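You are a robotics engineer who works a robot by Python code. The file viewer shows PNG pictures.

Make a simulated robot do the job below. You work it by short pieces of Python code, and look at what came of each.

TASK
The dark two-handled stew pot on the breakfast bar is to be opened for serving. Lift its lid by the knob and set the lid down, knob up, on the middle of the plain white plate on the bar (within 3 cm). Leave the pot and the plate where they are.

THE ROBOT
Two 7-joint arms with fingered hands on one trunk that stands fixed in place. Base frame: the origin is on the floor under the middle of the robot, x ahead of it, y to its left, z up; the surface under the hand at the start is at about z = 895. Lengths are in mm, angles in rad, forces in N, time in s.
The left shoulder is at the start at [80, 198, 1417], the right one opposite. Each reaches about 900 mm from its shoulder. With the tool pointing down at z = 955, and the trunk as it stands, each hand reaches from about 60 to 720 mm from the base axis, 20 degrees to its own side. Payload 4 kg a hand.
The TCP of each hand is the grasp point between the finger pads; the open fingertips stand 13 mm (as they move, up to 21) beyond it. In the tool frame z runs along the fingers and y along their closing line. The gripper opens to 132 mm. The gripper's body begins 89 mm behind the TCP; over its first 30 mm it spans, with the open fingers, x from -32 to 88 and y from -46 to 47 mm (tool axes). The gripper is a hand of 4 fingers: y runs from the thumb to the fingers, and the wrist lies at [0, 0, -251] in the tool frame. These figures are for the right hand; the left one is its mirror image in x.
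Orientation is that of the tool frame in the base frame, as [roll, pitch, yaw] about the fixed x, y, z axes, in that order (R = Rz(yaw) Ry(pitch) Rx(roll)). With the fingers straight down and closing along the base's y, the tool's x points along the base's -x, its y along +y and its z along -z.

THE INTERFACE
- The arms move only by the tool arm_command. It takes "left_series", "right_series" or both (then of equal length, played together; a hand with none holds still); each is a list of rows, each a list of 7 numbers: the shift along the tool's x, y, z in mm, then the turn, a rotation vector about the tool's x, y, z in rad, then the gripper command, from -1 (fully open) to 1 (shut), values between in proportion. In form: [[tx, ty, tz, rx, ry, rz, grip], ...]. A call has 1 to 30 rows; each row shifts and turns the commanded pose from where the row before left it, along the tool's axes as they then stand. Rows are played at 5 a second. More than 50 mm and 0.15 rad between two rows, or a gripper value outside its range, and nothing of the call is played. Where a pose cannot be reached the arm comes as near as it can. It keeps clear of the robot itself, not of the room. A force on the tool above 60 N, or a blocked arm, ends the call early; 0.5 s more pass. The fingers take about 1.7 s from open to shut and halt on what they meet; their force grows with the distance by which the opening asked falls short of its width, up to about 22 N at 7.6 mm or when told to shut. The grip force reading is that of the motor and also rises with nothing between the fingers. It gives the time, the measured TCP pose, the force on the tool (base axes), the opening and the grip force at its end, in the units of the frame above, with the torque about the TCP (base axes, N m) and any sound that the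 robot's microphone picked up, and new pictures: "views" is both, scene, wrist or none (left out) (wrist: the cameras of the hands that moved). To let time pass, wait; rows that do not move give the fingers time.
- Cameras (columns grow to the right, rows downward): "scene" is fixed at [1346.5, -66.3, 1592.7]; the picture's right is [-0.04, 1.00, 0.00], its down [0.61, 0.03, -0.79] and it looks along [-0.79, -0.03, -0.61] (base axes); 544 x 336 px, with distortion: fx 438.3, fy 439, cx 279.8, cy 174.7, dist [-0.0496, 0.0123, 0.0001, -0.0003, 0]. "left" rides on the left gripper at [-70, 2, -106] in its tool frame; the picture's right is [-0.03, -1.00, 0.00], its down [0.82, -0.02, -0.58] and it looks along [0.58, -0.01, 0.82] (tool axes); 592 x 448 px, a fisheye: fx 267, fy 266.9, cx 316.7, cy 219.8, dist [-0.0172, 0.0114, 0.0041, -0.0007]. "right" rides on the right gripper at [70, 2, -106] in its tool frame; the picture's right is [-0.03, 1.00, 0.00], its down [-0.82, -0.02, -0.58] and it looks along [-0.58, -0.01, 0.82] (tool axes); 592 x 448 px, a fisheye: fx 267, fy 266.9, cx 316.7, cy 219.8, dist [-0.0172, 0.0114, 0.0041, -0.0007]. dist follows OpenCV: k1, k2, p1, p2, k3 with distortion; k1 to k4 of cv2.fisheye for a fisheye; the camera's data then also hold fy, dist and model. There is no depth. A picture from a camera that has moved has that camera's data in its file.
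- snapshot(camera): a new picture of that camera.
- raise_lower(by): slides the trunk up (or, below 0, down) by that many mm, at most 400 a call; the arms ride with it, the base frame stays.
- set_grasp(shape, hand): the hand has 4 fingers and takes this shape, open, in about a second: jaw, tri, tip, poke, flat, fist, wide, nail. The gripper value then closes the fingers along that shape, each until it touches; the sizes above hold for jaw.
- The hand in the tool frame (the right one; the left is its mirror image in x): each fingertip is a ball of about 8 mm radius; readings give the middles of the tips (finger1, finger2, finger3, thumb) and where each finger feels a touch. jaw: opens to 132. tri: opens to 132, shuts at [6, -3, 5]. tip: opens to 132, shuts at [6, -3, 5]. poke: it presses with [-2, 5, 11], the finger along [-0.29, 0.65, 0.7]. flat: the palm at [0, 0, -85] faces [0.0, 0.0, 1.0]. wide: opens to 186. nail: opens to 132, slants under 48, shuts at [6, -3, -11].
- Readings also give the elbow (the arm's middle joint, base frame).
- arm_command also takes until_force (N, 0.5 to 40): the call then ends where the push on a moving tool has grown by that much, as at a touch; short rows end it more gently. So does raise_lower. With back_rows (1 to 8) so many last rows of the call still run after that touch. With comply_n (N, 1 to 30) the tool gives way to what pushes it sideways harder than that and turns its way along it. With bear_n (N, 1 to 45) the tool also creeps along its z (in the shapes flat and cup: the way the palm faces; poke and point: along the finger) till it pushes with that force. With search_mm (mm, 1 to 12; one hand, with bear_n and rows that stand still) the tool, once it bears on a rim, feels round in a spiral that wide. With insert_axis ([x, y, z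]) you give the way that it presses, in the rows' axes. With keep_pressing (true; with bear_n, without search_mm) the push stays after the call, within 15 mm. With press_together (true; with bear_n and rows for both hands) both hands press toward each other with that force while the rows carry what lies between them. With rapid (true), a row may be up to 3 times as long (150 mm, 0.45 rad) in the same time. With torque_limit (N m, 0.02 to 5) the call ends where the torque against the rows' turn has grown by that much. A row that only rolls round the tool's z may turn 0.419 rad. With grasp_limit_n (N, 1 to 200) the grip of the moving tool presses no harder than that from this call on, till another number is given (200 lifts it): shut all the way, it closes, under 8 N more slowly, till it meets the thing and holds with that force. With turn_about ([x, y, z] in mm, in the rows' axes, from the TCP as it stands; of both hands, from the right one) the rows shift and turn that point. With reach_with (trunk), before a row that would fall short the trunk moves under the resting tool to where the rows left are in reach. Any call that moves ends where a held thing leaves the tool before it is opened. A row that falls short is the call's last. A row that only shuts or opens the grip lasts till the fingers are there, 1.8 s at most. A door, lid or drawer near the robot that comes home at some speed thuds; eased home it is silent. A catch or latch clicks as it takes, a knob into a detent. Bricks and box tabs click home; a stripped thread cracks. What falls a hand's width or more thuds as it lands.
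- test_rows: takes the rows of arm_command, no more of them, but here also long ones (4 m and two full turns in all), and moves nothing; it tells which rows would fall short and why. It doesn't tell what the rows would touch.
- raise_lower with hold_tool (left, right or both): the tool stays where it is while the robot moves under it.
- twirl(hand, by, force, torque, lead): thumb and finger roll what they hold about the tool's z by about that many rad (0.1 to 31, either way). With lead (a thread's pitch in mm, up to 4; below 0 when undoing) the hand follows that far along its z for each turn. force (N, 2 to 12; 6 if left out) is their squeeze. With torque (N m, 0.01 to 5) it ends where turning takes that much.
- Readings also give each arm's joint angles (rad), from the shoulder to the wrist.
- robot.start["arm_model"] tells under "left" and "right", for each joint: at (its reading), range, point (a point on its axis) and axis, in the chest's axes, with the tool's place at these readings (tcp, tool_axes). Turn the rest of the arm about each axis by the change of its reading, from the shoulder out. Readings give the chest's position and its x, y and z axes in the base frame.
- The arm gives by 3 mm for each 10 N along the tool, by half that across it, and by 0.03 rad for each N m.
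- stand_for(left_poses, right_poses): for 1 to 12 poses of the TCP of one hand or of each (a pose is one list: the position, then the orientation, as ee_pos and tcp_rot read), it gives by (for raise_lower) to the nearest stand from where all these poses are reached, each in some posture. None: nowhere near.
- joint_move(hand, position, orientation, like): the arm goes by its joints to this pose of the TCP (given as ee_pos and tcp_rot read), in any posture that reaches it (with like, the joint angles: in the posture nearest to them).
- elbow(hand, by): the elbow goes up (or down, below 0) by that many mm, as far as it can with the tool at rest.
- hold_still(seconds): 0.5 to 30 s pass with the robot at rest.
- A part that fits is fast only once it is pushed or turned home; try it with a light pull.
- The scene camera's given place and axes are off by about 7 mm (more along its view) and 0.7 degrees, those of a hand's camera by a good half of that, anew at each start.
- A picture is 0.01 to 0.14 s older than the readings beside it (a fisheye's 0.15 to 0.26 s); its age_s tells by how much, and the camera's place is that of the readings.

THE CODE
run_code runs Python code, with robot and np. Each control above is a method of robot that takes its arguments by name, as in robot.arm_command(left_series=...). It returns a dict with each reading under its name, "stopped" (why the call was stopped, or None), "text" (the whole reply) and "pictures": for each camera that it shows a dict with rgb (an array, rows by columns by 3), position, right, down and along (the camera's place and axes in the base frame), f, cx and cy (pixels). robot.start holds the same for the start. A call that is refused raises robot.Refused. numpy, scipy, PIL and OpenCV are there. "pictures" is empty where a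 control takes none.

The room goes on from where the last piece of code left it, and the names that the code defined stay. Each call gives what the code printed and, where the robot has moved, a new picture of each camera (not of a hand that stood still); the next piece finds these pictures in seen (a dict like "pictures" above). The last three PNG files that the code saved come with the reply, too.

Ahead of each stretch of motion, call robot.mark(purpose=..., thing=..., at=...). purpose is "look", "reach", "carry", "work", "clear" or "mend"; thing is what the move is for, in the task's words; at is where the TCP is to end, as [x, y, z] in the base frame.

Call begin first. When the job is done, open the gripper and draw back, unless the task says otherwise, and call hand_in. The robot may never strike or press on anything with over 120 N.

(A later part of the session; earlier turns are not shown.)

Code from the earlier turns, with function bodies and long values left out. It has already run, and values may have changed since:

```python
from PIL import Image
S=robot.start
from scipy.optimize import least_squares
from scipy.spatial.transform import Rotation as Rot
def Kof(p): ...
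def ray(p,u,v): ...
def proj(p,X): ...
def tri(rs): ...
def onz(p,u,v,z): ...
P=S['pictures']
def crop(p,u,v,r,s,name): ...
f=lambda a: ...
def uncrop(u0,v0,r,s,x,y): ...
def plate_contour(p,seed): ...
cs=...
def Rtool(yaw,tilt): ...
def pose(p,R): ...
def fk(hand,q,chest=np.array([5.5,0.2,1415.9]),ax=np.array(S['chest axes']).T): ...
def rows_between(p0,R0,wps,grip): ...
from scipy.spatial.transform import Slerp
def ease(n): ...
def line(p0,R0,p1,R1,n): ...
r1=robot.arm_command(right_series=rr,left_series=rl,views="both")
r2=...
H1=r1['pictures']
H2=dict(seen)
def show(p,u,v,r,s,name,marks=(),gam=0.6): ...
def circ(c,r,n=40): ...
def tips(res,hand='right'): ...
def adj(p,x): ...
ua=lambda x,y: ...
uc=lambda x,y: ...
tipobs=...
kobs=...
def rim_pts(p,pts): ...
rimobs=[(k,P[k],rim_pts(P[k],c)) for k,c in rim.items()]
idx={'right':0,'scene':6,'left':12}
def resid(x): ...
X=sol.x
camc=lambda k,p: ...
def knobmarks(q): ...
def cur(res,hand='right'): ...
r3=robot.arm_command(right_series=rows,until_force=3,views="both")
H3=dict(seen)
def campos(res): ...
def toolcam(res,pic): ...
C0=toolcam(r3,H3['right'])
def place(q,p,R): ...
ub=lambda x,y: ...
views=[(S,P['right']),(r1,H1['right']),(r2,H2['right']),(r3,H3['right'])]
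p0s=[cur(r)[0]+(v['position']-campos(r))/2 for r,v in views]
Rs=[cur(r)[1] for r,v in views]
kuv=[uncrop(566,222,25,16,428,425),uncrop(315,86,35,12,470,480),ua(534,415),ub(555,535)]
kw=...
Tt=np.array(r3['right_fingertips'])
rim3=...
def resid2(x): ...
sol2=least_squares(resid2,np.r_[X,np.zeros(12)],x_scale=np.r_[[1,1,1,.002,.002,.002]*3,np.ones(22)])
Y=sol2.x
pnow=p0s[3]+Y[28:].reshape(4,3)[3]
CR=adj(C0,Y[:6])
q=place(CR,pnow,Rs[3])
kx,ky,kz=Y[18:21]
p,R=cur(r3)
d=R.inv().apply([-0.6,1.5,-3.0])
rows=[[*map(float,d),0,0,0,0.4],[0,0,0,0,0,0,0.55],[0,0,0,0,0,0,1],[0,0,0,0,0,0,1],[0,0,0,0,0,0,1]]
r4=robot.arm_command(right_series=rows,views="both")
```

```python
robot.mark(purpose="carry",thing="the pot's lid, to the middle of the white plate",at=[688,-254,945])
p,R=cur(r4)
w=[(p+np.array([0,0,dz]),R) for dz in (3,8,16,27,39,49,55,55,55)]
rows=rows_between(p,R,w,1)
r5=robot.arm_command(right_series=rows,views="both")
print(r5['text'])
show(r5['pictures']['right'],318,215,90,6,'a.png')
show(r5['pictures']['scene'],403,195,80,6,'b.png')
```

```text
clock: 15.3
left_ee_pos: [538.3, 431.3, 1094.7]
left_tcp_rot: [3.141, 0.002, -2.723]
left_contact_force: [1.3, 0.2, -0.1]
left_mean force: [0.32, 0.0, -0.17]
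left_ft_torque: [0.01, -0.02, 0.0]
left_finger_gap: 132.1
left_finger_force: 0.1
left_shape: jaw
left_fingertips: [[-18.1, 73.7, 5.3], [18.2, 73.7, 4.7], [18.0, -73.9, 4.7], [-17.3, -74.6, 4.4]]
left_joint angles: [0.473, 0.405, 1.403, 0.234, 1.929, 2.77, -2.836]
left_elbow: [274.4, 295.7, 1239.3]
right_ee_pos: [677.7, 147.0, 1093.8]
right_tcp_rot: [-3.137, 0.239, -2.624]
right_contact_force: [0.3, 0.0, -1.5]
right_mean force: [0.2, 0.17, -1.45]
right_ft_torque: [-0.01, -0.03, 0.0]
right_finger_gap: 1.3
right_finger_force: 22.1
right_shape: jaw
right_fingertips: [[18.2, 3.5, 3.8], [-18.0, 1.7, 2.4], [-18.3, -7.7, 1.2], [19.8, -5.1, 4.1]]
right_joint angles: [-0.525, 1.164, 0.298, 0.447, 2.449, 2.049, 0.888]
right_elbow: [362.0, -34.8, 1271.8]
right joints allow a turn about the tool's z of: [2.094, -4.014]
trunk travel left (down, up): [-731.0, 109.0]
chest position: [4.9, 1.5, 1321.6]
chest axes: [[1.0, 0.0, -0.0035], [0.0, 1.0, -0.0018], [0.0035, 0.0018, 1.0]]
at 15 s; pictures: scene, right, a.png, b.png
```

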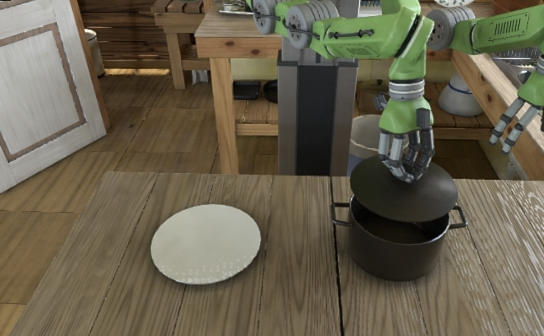

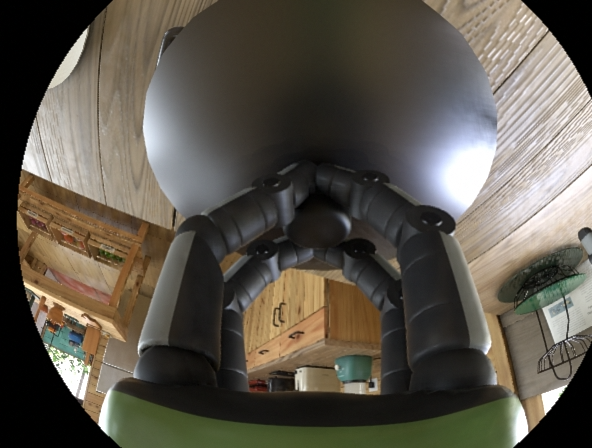

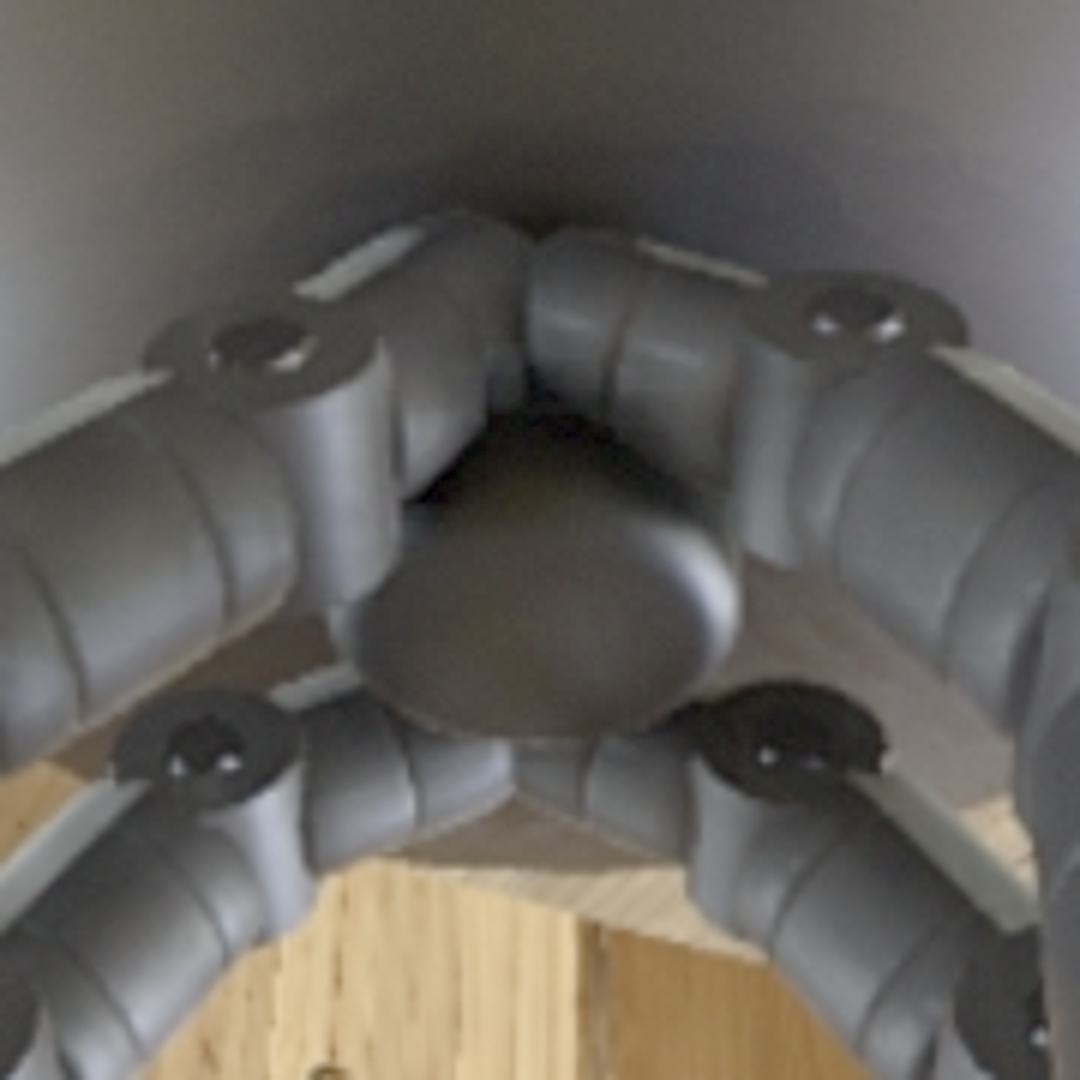

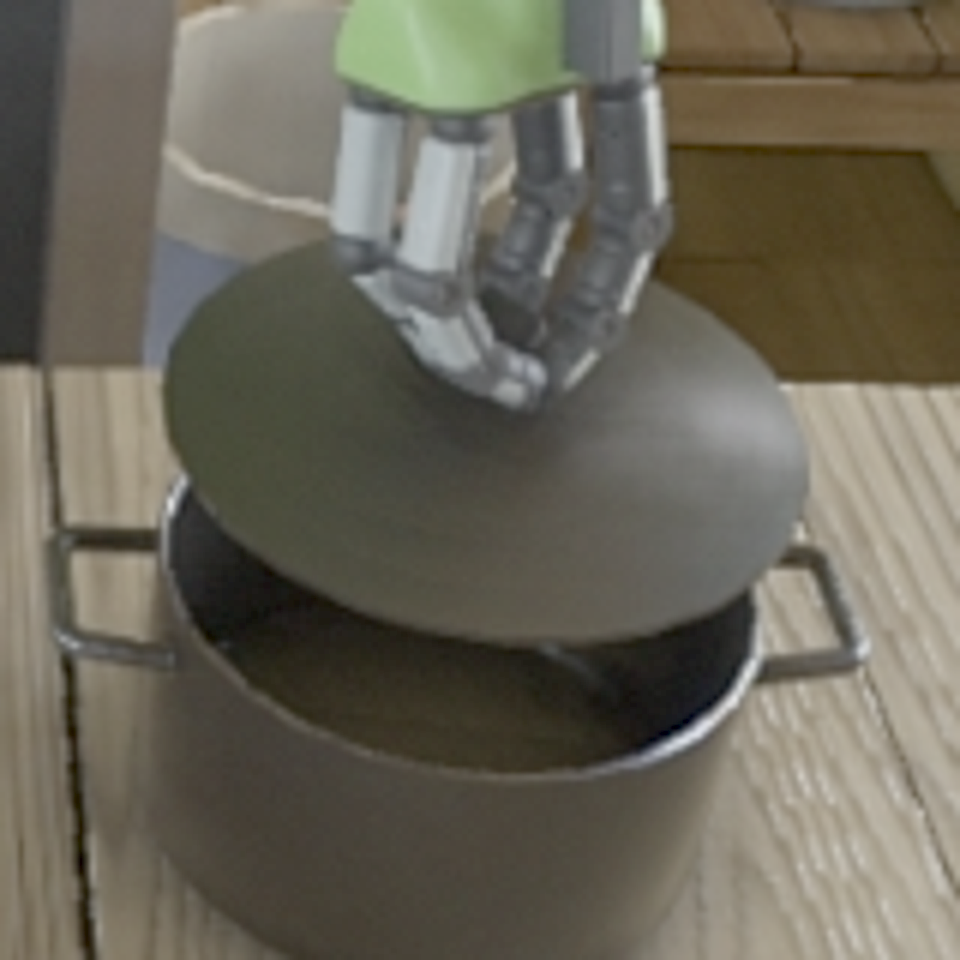

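```python
H5=dict(seen)
us=lambda x,y:uncrop(403,195,80,6,x,y)
srim=[us(163,385),us(185,320),us(240,272),us(320,240),us(700,305),us(775,375),us(808,470),us(790,540),us(730,600),us(640,635),us(540,644),us(420,630),us(310,585),us(220,515),us(178,450)]
# edge points of the lid in the hand picture
Image.fromarray((255*(H5['right']['rgb']/255.)**0.7).astype(np.uint8)).crop((120,0,520,290)).resize((1600,1160),Image.BICUBIC).save('a.png')
```

```text
at 15 s; pictures: a.png
```

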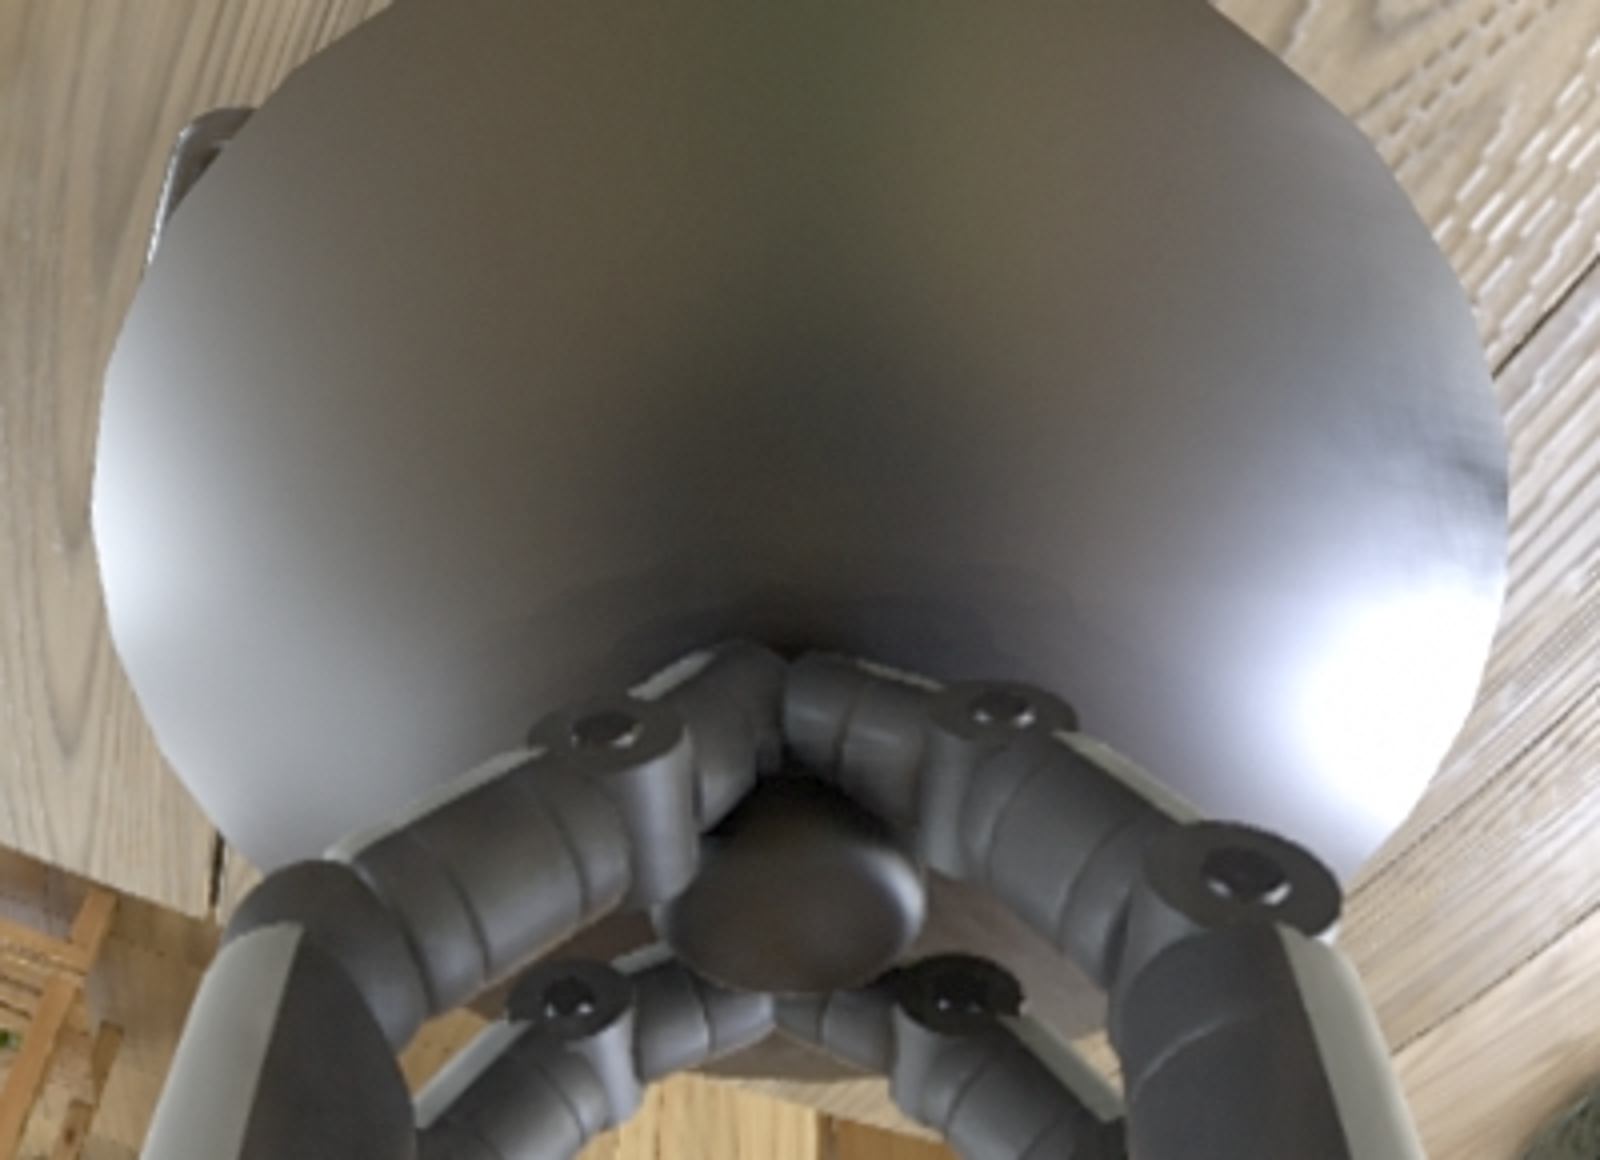

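```python
uh=lambda x,y:(120+(x+0.5)/4-0.5,(y+0.5)/4-0.5)
hrim=[uh(*a) for a in [(390,3),(290,75),(180,210),(108,370),(92,500),(110,620),(165,750),(240,850),(470,1008),(700,1075),(800,1082),(880,1078),(1095,1033),(1370,860),(1460,730),(1505,580),(1505,440),(1465,290),(1360,130),(1215,3)]]
p5,R5=cur(r5); p5=p5+(H5['right']['position']-campos(r5))/2
qh=place(CR,p5,R5); CS=adj(P['scene'],Y[6:12])
def lidfit(obs,c0,r=102.2):
    def res(x):
        n=np.array([x[3],x[4],1.]);n/=np.linalg.norm(n);out=[]
        for q,pts in obs:
            for u,v in pts:
                o,d=ray(q,u,v);Q=o+d*((x[:3]-o)@n)/(d@n);out.append(np.linalg.norm(Q-x[:3])-r)
        return np.array(out)
    s=least_squares(res,np.r_[c0,0,0],x_scale=[1,1,1,.01,.01]);n=np.array([s.x[3],s.x[4],1.]);return s.x[:3],n/np.linalg.norm(n),s.fun.std()
for obs in ([(qh,hrim)],[(CS,srim)],[(qh,hrim),(CS,srim)]):
    c,n,e=lidfit(obs,[680,146,1065]);print(c,n,np.degrees(np.arccos(n[2])),e)
lid_c=R5.inv().apply(c-p5);lid_n=R5.inv().apply(n);print('in tool',lid_c,lid_n)
```

```text
[ 675.576  146.261 1066.859] [ 0.032 -0.011  0.999] 1.9342112748649287 0.344891966116022
[ 676.209  145.592 1067.986] [ 0.048 -0.014  0.999] 2.8654880813320407 0.5693182399551574
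[ 676.039  145.81  1067.486] [ 0.044 -0.013  0.999] 2.6208733339663883 0.6114703305819073
in tool [ 8.51   0.106 24.801] [-0.267 -0.038 -0.963]
at 15 s; pictures: none, as the robot has not moved
```

```python
p,R=cur(r5)
n_now=np.array([0.038,-0.012,0.999]);n_now/=np.linalg.norm(n_now)
lev=Rot.from_rotvec(np.cross(n_now,[0,0,1]))
Rp=Rot.from_euler('z',-0.42)*lev*R
plate=np.array([688.5,-254.2])
off=Rp.apply(lid_c);print('offset',off)
P3=np.array([plate[0]-off[0],plate[1]-off[1],968.])
B=np.array([p,[p[0]+2,-20,1102],[P3[0],P3[1],1115],P3])
def bez(B,t): return (1-t)**3*B[0]+3*(1-t)**2*t*B[1]+3*(1-t)*t*t*B[2]+t**3*B[3]
tt=np.linspace(0,1,400);pts=np.array([bez(B,t) for t in tt]);L=np.r_[0,np.cumsum(np.linalg.norm(np.diff(pts,axis=0),axis=1))]
sl=Slerp([0,1],Rot.concatenate([R,Rp]))
w=[(bez(B,np.interp(s*L[-1],L,tt)),sl(min(1,s/0.9))) for s in ease(20)]
print(np.array([a for a,_ in w]).round(0))
rows=rows_between(p,R,w,1)
t=robot.test_rows(right_series=rows+rows_between(P3,Rp,[(P3-[0,0,45],Rp)],1));print(t['text'])
if 'every row is in reach' in t['text']:
    r6=robot.arm_command(right_series=rows,views="both");print(r6['text'])
    show(r6['pictures']['scene'],206,225,80,6,'b.png',gam=0.8)
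```

```text
offset [ -1.605  -0.933 -26.155]
[[ 678.  144. 1094.]
 [ 678.  134. 1094.]
 [ 678.  119. 1095.]
 [ 678.   99. 1096.]
 [ 679.   74. 1097.]
 [ 680.   47. 1098.]
 [ 680.   16. 1098.]
 [ 681.  -17. 1098.]
 [ 682.  -51. 1097.]
 [ 684.  -85. 1094.]
 [ 685. -120. 1088.]
 [ 686. -153. 1081.]
 [ 687. -183. 1069.]
 [ 688. -210. 1054.]
 [ 689. -230. 1035.]
 [ 690. -243. 1015.]
 [ 690. -250.  996.]
 [ 690. -253.  981.]
 [ 690. -253.  971.]
 [ 690. -253.  968.]]
every row is in reach
right fingertips at the last pose, as now bent (base frame): [[675.0, -250.0, 913.0], [709.0, -248.0, 924.0], [710.0, -258.0, 926.0], [674.0, -259.0, 913.0]]
clock: 19.8
left_ee_pos: [536.6, 432.3, 1094.6]
left_tcp_rot: [3.141, 0.002, -2.723]
left_contact_force: [0.7, -0.2, -0.3]
left_ft_torque: [-0.01, 0.0, -0.02]
left_finger_gap: 132.1
left_finger_force: 0.1
left_shape: jaw
left_fingertips: [[-18.1, 73.7, 5.3], [18.2, 73.7, 4.7], [18.0, -73.9, 4.7], [-17.3, -74.6, 4.4]]
left_joint angles: [0.473, 0.394, 1.393, 0.25, 1.936, 2.763, -2.831]
left_elbow: [274.4, 295.7, 1239.3]
right_ee_pos: [689.7, -252.9, 967.3]
right_tcp_rot: [-3.108, 0.267, -3.035]
right_contact_force: [0.2, -0.2, -2.6]
right_ft_torque: [0.03, 0.0, 0.01]
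right_finger_gap: 1.3
right_finger_force: 21.5
right_shape: jaw
right_fingertips: [[18.2, 3.5, 3.8], [-18.0, 1.7, 2.4], [-18.3, -7.7, 1.2], [19.8, -5.1, 4.1]]
right_joint angles: [0.101, 0.489, 0.621, 0.833, 2.473, 2.056, 0.681]
right_elbow: [324.5, -222.0, 1137.2]
right joints allow a turn about the tool's z of: [2.269, -3.84]
trunk travel left (down, up): [-731.0, 109.0]
chest position: [5.2, 1.4, 1325.7]
chest axes: [[1.0, 0.0, -0.0034], [0.0, 1.0, -0.0004], [0.0034, 0.0004, 1.0]]
at 20 s; pictures: scene, right, b.png
```

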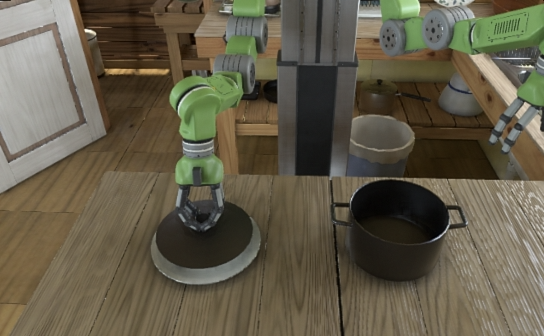

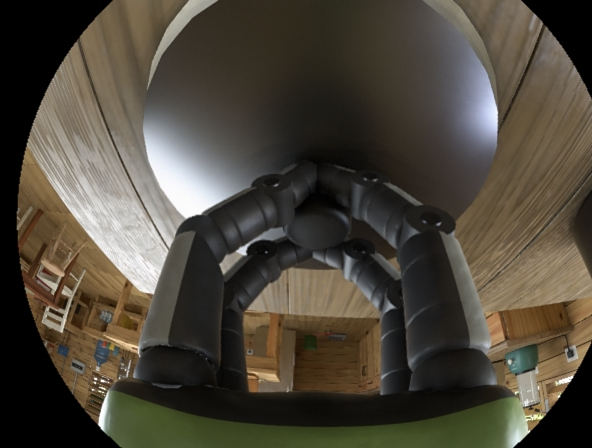

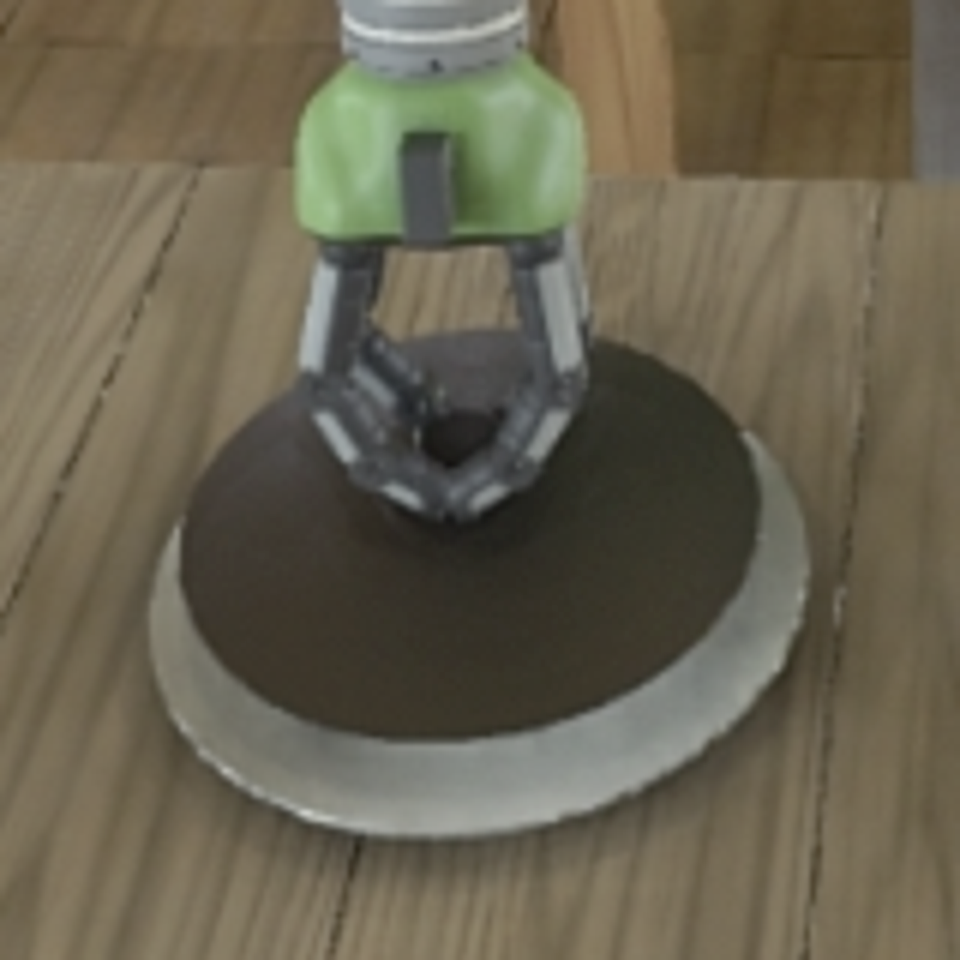

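```python
u6=lambda x,y:uncrop(206,225,80,6,x,y)
s6=[u6(*a) for a in [(180,560),(195,490),(250,420),(400,335),(480,328),(620,342),(700,385),(748,440),(760,505),(735,590),(660,670),(560,720),(440,742),(320,725),(230,670),(190,610)]]
c,n,e=lidfit([(CS,s6)],[688,-254,941]);print(c,n,e)
p,R=cur(r6)
print('by hand',p+R.apply(lid_c))
assert np.linalg.norm(c[:2]-plate)<8
w=[(p-np.array([0,0,dz]),R) for dz in (5,10,15,19,22,25,27,29,31,33,35,37,39,41,43)]
r7=robot.arm_command(right_series=rows_between(p,R,w,1),until_force=2.5,views="both");print(r7['text'])
show(r7['pictures']['scene'],206,225,80,6,'b.png',gam=0.8)
```

```text
[ 685.68  -254.978  938.522] [0.02  0.004 1.   ] 0.7761311629363679
by hand [ 688.119 -253.8    941.143]
clock: 22.1
left_ee_pos: [536.6, 432.3, 1094.7]
left_tcp_rot: [3.141, 0.002, -2.723]
left_contact_force: [-0.5, -0.7, -0.3]
left_ft_torque: [-0.01, 0.0, 0.0]
left_finger_gap: 132.1
left_finger_force: 0.0
left_shape: jaw
left_fingertips: [[-18.1, 73.7, 5.3], [18.2, 73.7, 4.7], [18.0, -73.9, 4.7], [-17.3, -74.6, 4.4]]
left_joint angles: [0.473, 0.396, 1.391, 0.25, 1.936, 2.763, -2.831]
left_elbow: [274.4, 295.7, 1239.3]
right_ee_pos: [690.6, -254.0, 940.9]
right_tcp_rot: [-3.109, 0.264, -3.037]
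right_contact_force: [0.0, -0.2, -1.5]
right_ft_torque: [-0.01, -0.01, 0.0]
right_finger_gap: 1.3
right_finger_force: 21.4
right_shape: jaw
right_fingertips: [[18.2, 3.5, 3.8], [-18.7, 1.9, 2.5], [-18.3, -7.7, 1.2], [19.8, -5.1, 4.1]]
right_joint angles: [0.101, 0.483, 0.567, 0.836, 2.515, 1.976, 0.723]
right_elbow: [321.1, -223.0, 1126.2]
right joints allow a turn about the tool's z of: [2.269, -3.84]
trunk travel left (down, up): [-735.0, 105.0]
chest position: [5.0, 1.4, 1325.7]
chest axes: [[1.0, 0.0, -0.0032], [0.0, 1.0, -0.0004], [0.0032, 0.0004, 1.0]]
stopped in row 9 (right hand): the force on the tool changed by as much as was asked; the commanded pose now lies on the row's line, as far along as the tool got
at 22 s; pictures: scene, right, b.png
```

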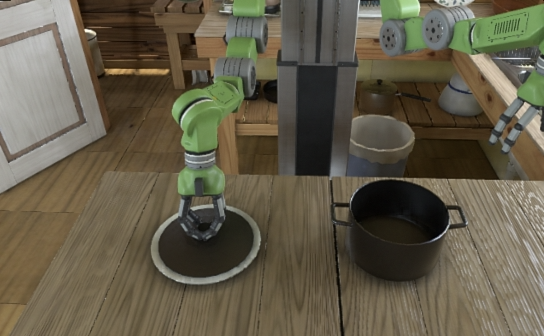

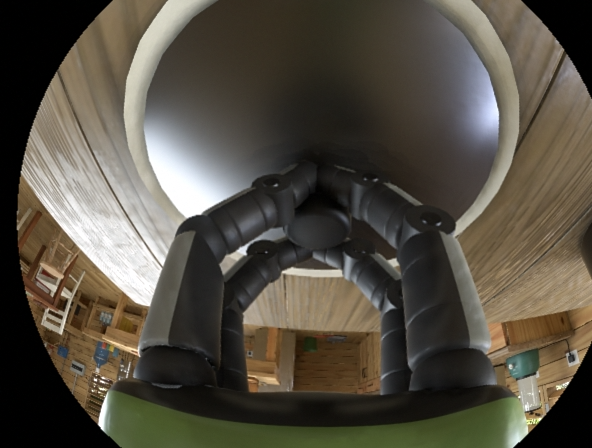

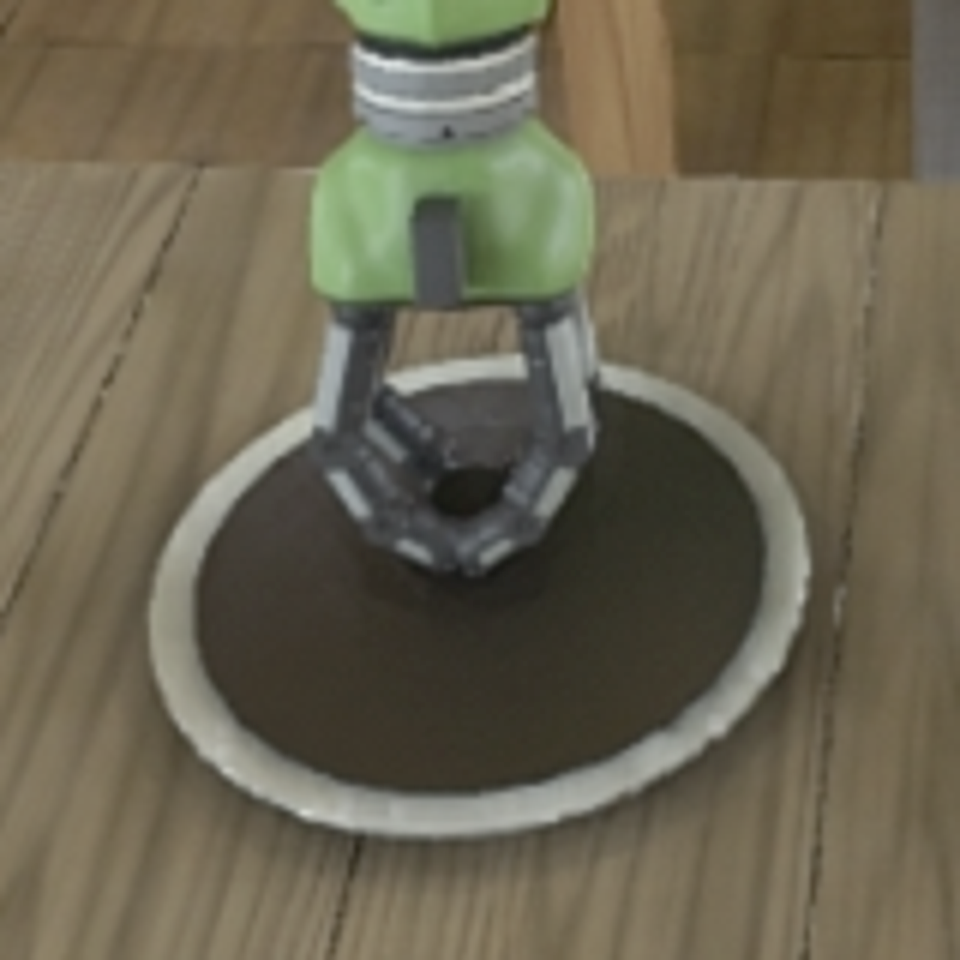

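```python
p,R=cur(r7)
end=np.array([635,-262,1110.])
B=np.array([p,p+[0,0,90],[p[0]-15,p[1]-2,1085],end])
tt=np.linspace(0,1,400);pts=np.array([bez(B,t) for t in tt]);L=np.r_[0,np.cumsum(np.linalg.norm(np.diff(pts,axis=0),axis=1))]
w=[(p,R)]+[(bez(B,np.interp(s*L[-1],L,tt)),R) for s in ease(9)]
g=[0.3,0.2,0.05,-0.15,-0.35,-0.55,-0.75,-0.9,-1,-1]
rows=rows_between(p,R,w,g)
t=robot.test_rows(right_series=rows);print(t['text'])
if 'every row is in reach' in t['text']:
    robot.mark(purpose="clear",thing="the lid on the white plate",at=list(map(float,end)))
    r8=robot.arm_command(right_series=rows,views="both");print(r8['text'])
    show(r8['pictures']['scene'],206,235,80,6,'b.png',gam=0.8)
```

```text
every row is in reach
right fingertips at the last pose, as now bent (base frame): [[619.0, -258.0, 1102.0], [653.0, -257.0, 1113.0], [654.0, -267.0, 1114.0], [618.0, -267.0, 1101.0]]
clock: 25.7
left_ee_pos: [536.3, 432.3, 1094.7]
left_tcp_rot: [3.141, 0.002, -2.723]
left_contact_force: [-0.3, 0.1, -0.1]
left_ft_torque: [0.01, -0.02, -0.01]
left_finger_gap: 132.1
left_finger_force: 0.2
left_shape: jaw
left_fingertips: [[-18.1, 73.7, 5.3], [18.2, 73.7, 4.7], [18.0, -73.9, 4.7], [-17.3, -74.6, 4.4]]
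left_joint angles: [0.473, 0.396, 1.391, 0.25, 1.936, 2.763, -2.831]
left_elbow: [274.4, 295.7, 1239.3]
right_ee_pos: [636.0, -260.2, 1110.9]
right_tcp_rot: [-3.11, 0.263, -3.037]
right_contact_force: [-0.5, 0.2, 0.6]
right_ft_torque: [0.02, 0.01, 0.03]
right_finger_gap: 131.4
right_finger_force: 0.1
right_shape: jaw
right_fingertips: [[17.5, 73.8, 5.3], [-17.5, 74.0, 4.5], [-17.6, -73.7, 4.6], [18.1, -74.0, 5.0]]
right_joint angles: [0.127, 0.363, 1.129, 0.757, 2.096, 2.618, 0.279]
right_elbow: [305.7, -225.3, 1191.8]
right joints allow a turn about the tool's z of: [2.793, -3.491]
trunk travel left (down, up): [-735.0, 105.0]
chest position: [4.2, 0.3, 1326.3]
chest axes: [[1.0, 0.0, -0.0029], [0.0, 1.0, -0.0005], [0.0029, 0.0005, 1.0]]
at 26 s; pictures: scene, right, b.png
```

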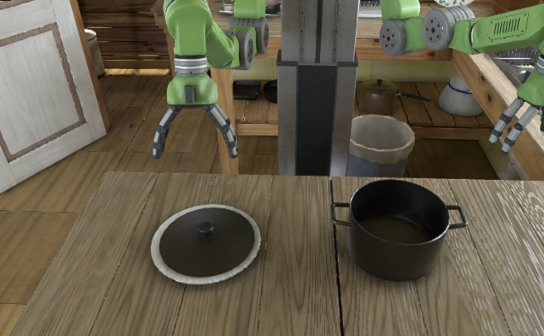

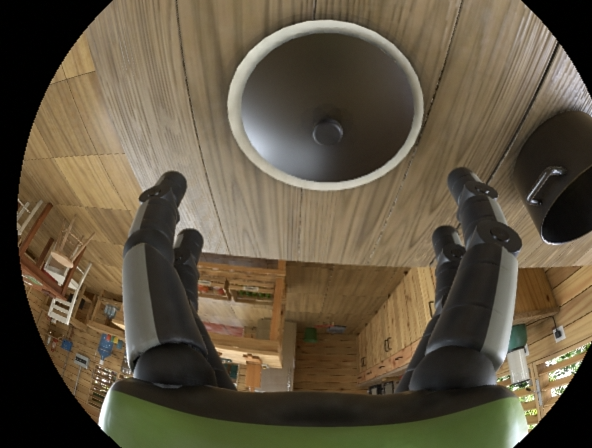

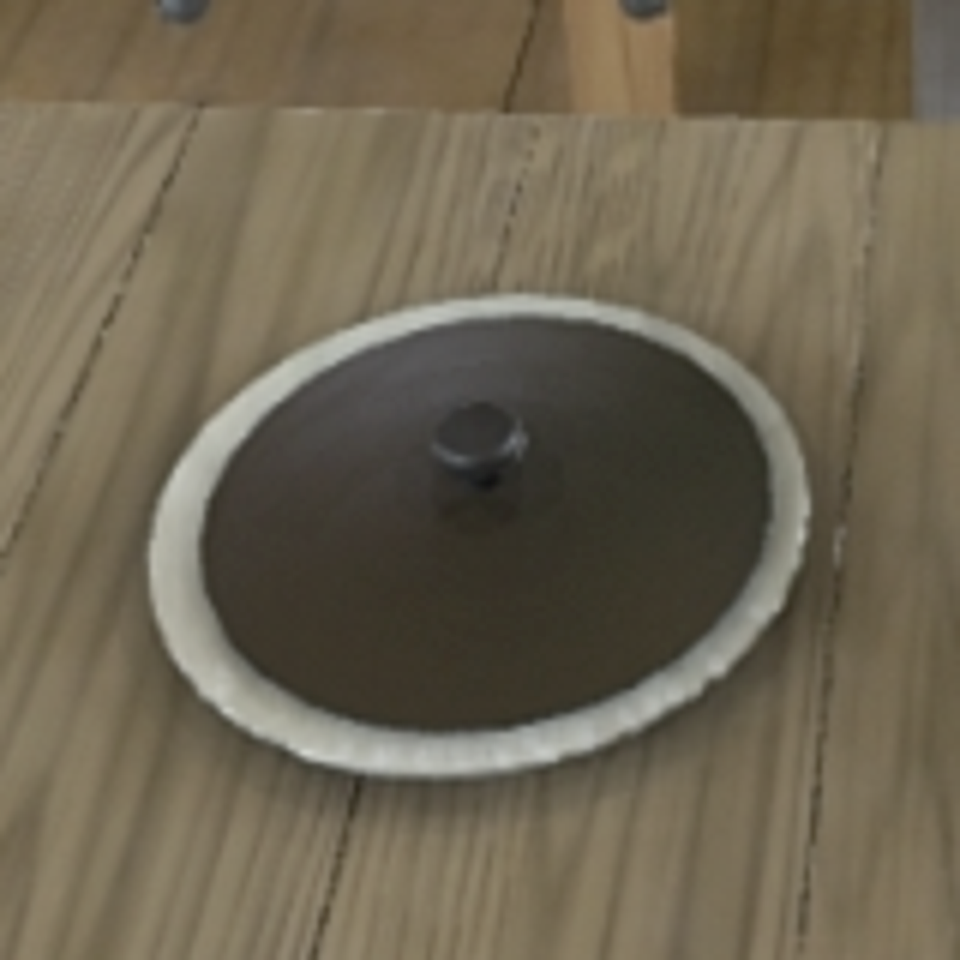

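```python
u8=lambda x,y:uncrop(206,235,80,6,x,y)
lid8=[u8(*a) for a in [(201,545),(215,480),(280,400),(390,338),(520,315),(630,330),(720,385),(770,470),(755,560),(690,650),(580,712),(460,731),(340,718),(250,660)]]
pl8=[u8(*a) for a in [(149,565),(170,475),(250,385),(380,318),(520,293),(660,318),(760,390),(810,500),(785,600),(700,695),(570,760),(430,777),(290,752),(190,680)]]
c1,n1,e1=lidfit([(CS,lid8)],[688,-254,914]);c2,n2,e2=lidfit([(CS,pl8)],[688,-254,914],r=117.3)
print('lid',c1,n1,e1,'plate',c2,n2,e2,'offset',np.linalg.norm((c1-c2)[:2]))
a=P['scene']['rgb'].astype(float);b=seen['scene']['rgb'].astype(float)
Image.fromarray(((a+b)/2).astype(np.uint8)).crop((120,160,500,310)).resize((1520,600),Image.BICUBIC).save('a.png')
```

```text
lid [ 685.356 -252.35   912.4  ] [0.02  0.001 1.   ] 0.5687360235399082 plate [ 692.021 -253.018  915.611] [0.015 0.009 1.   ] 0.639026517426893 offset 6.697691880340136
at 26 s; pictures: a.png
```

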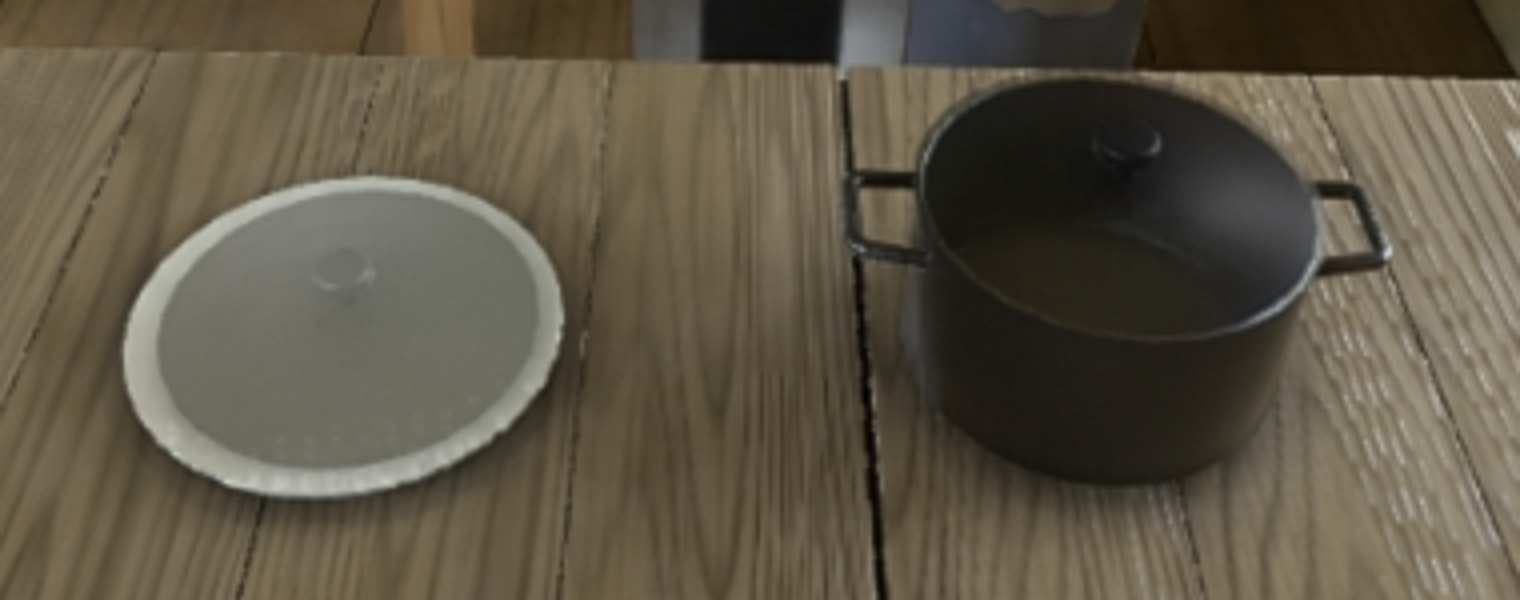

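Request:
hand_in()

```text
Handed in.
```

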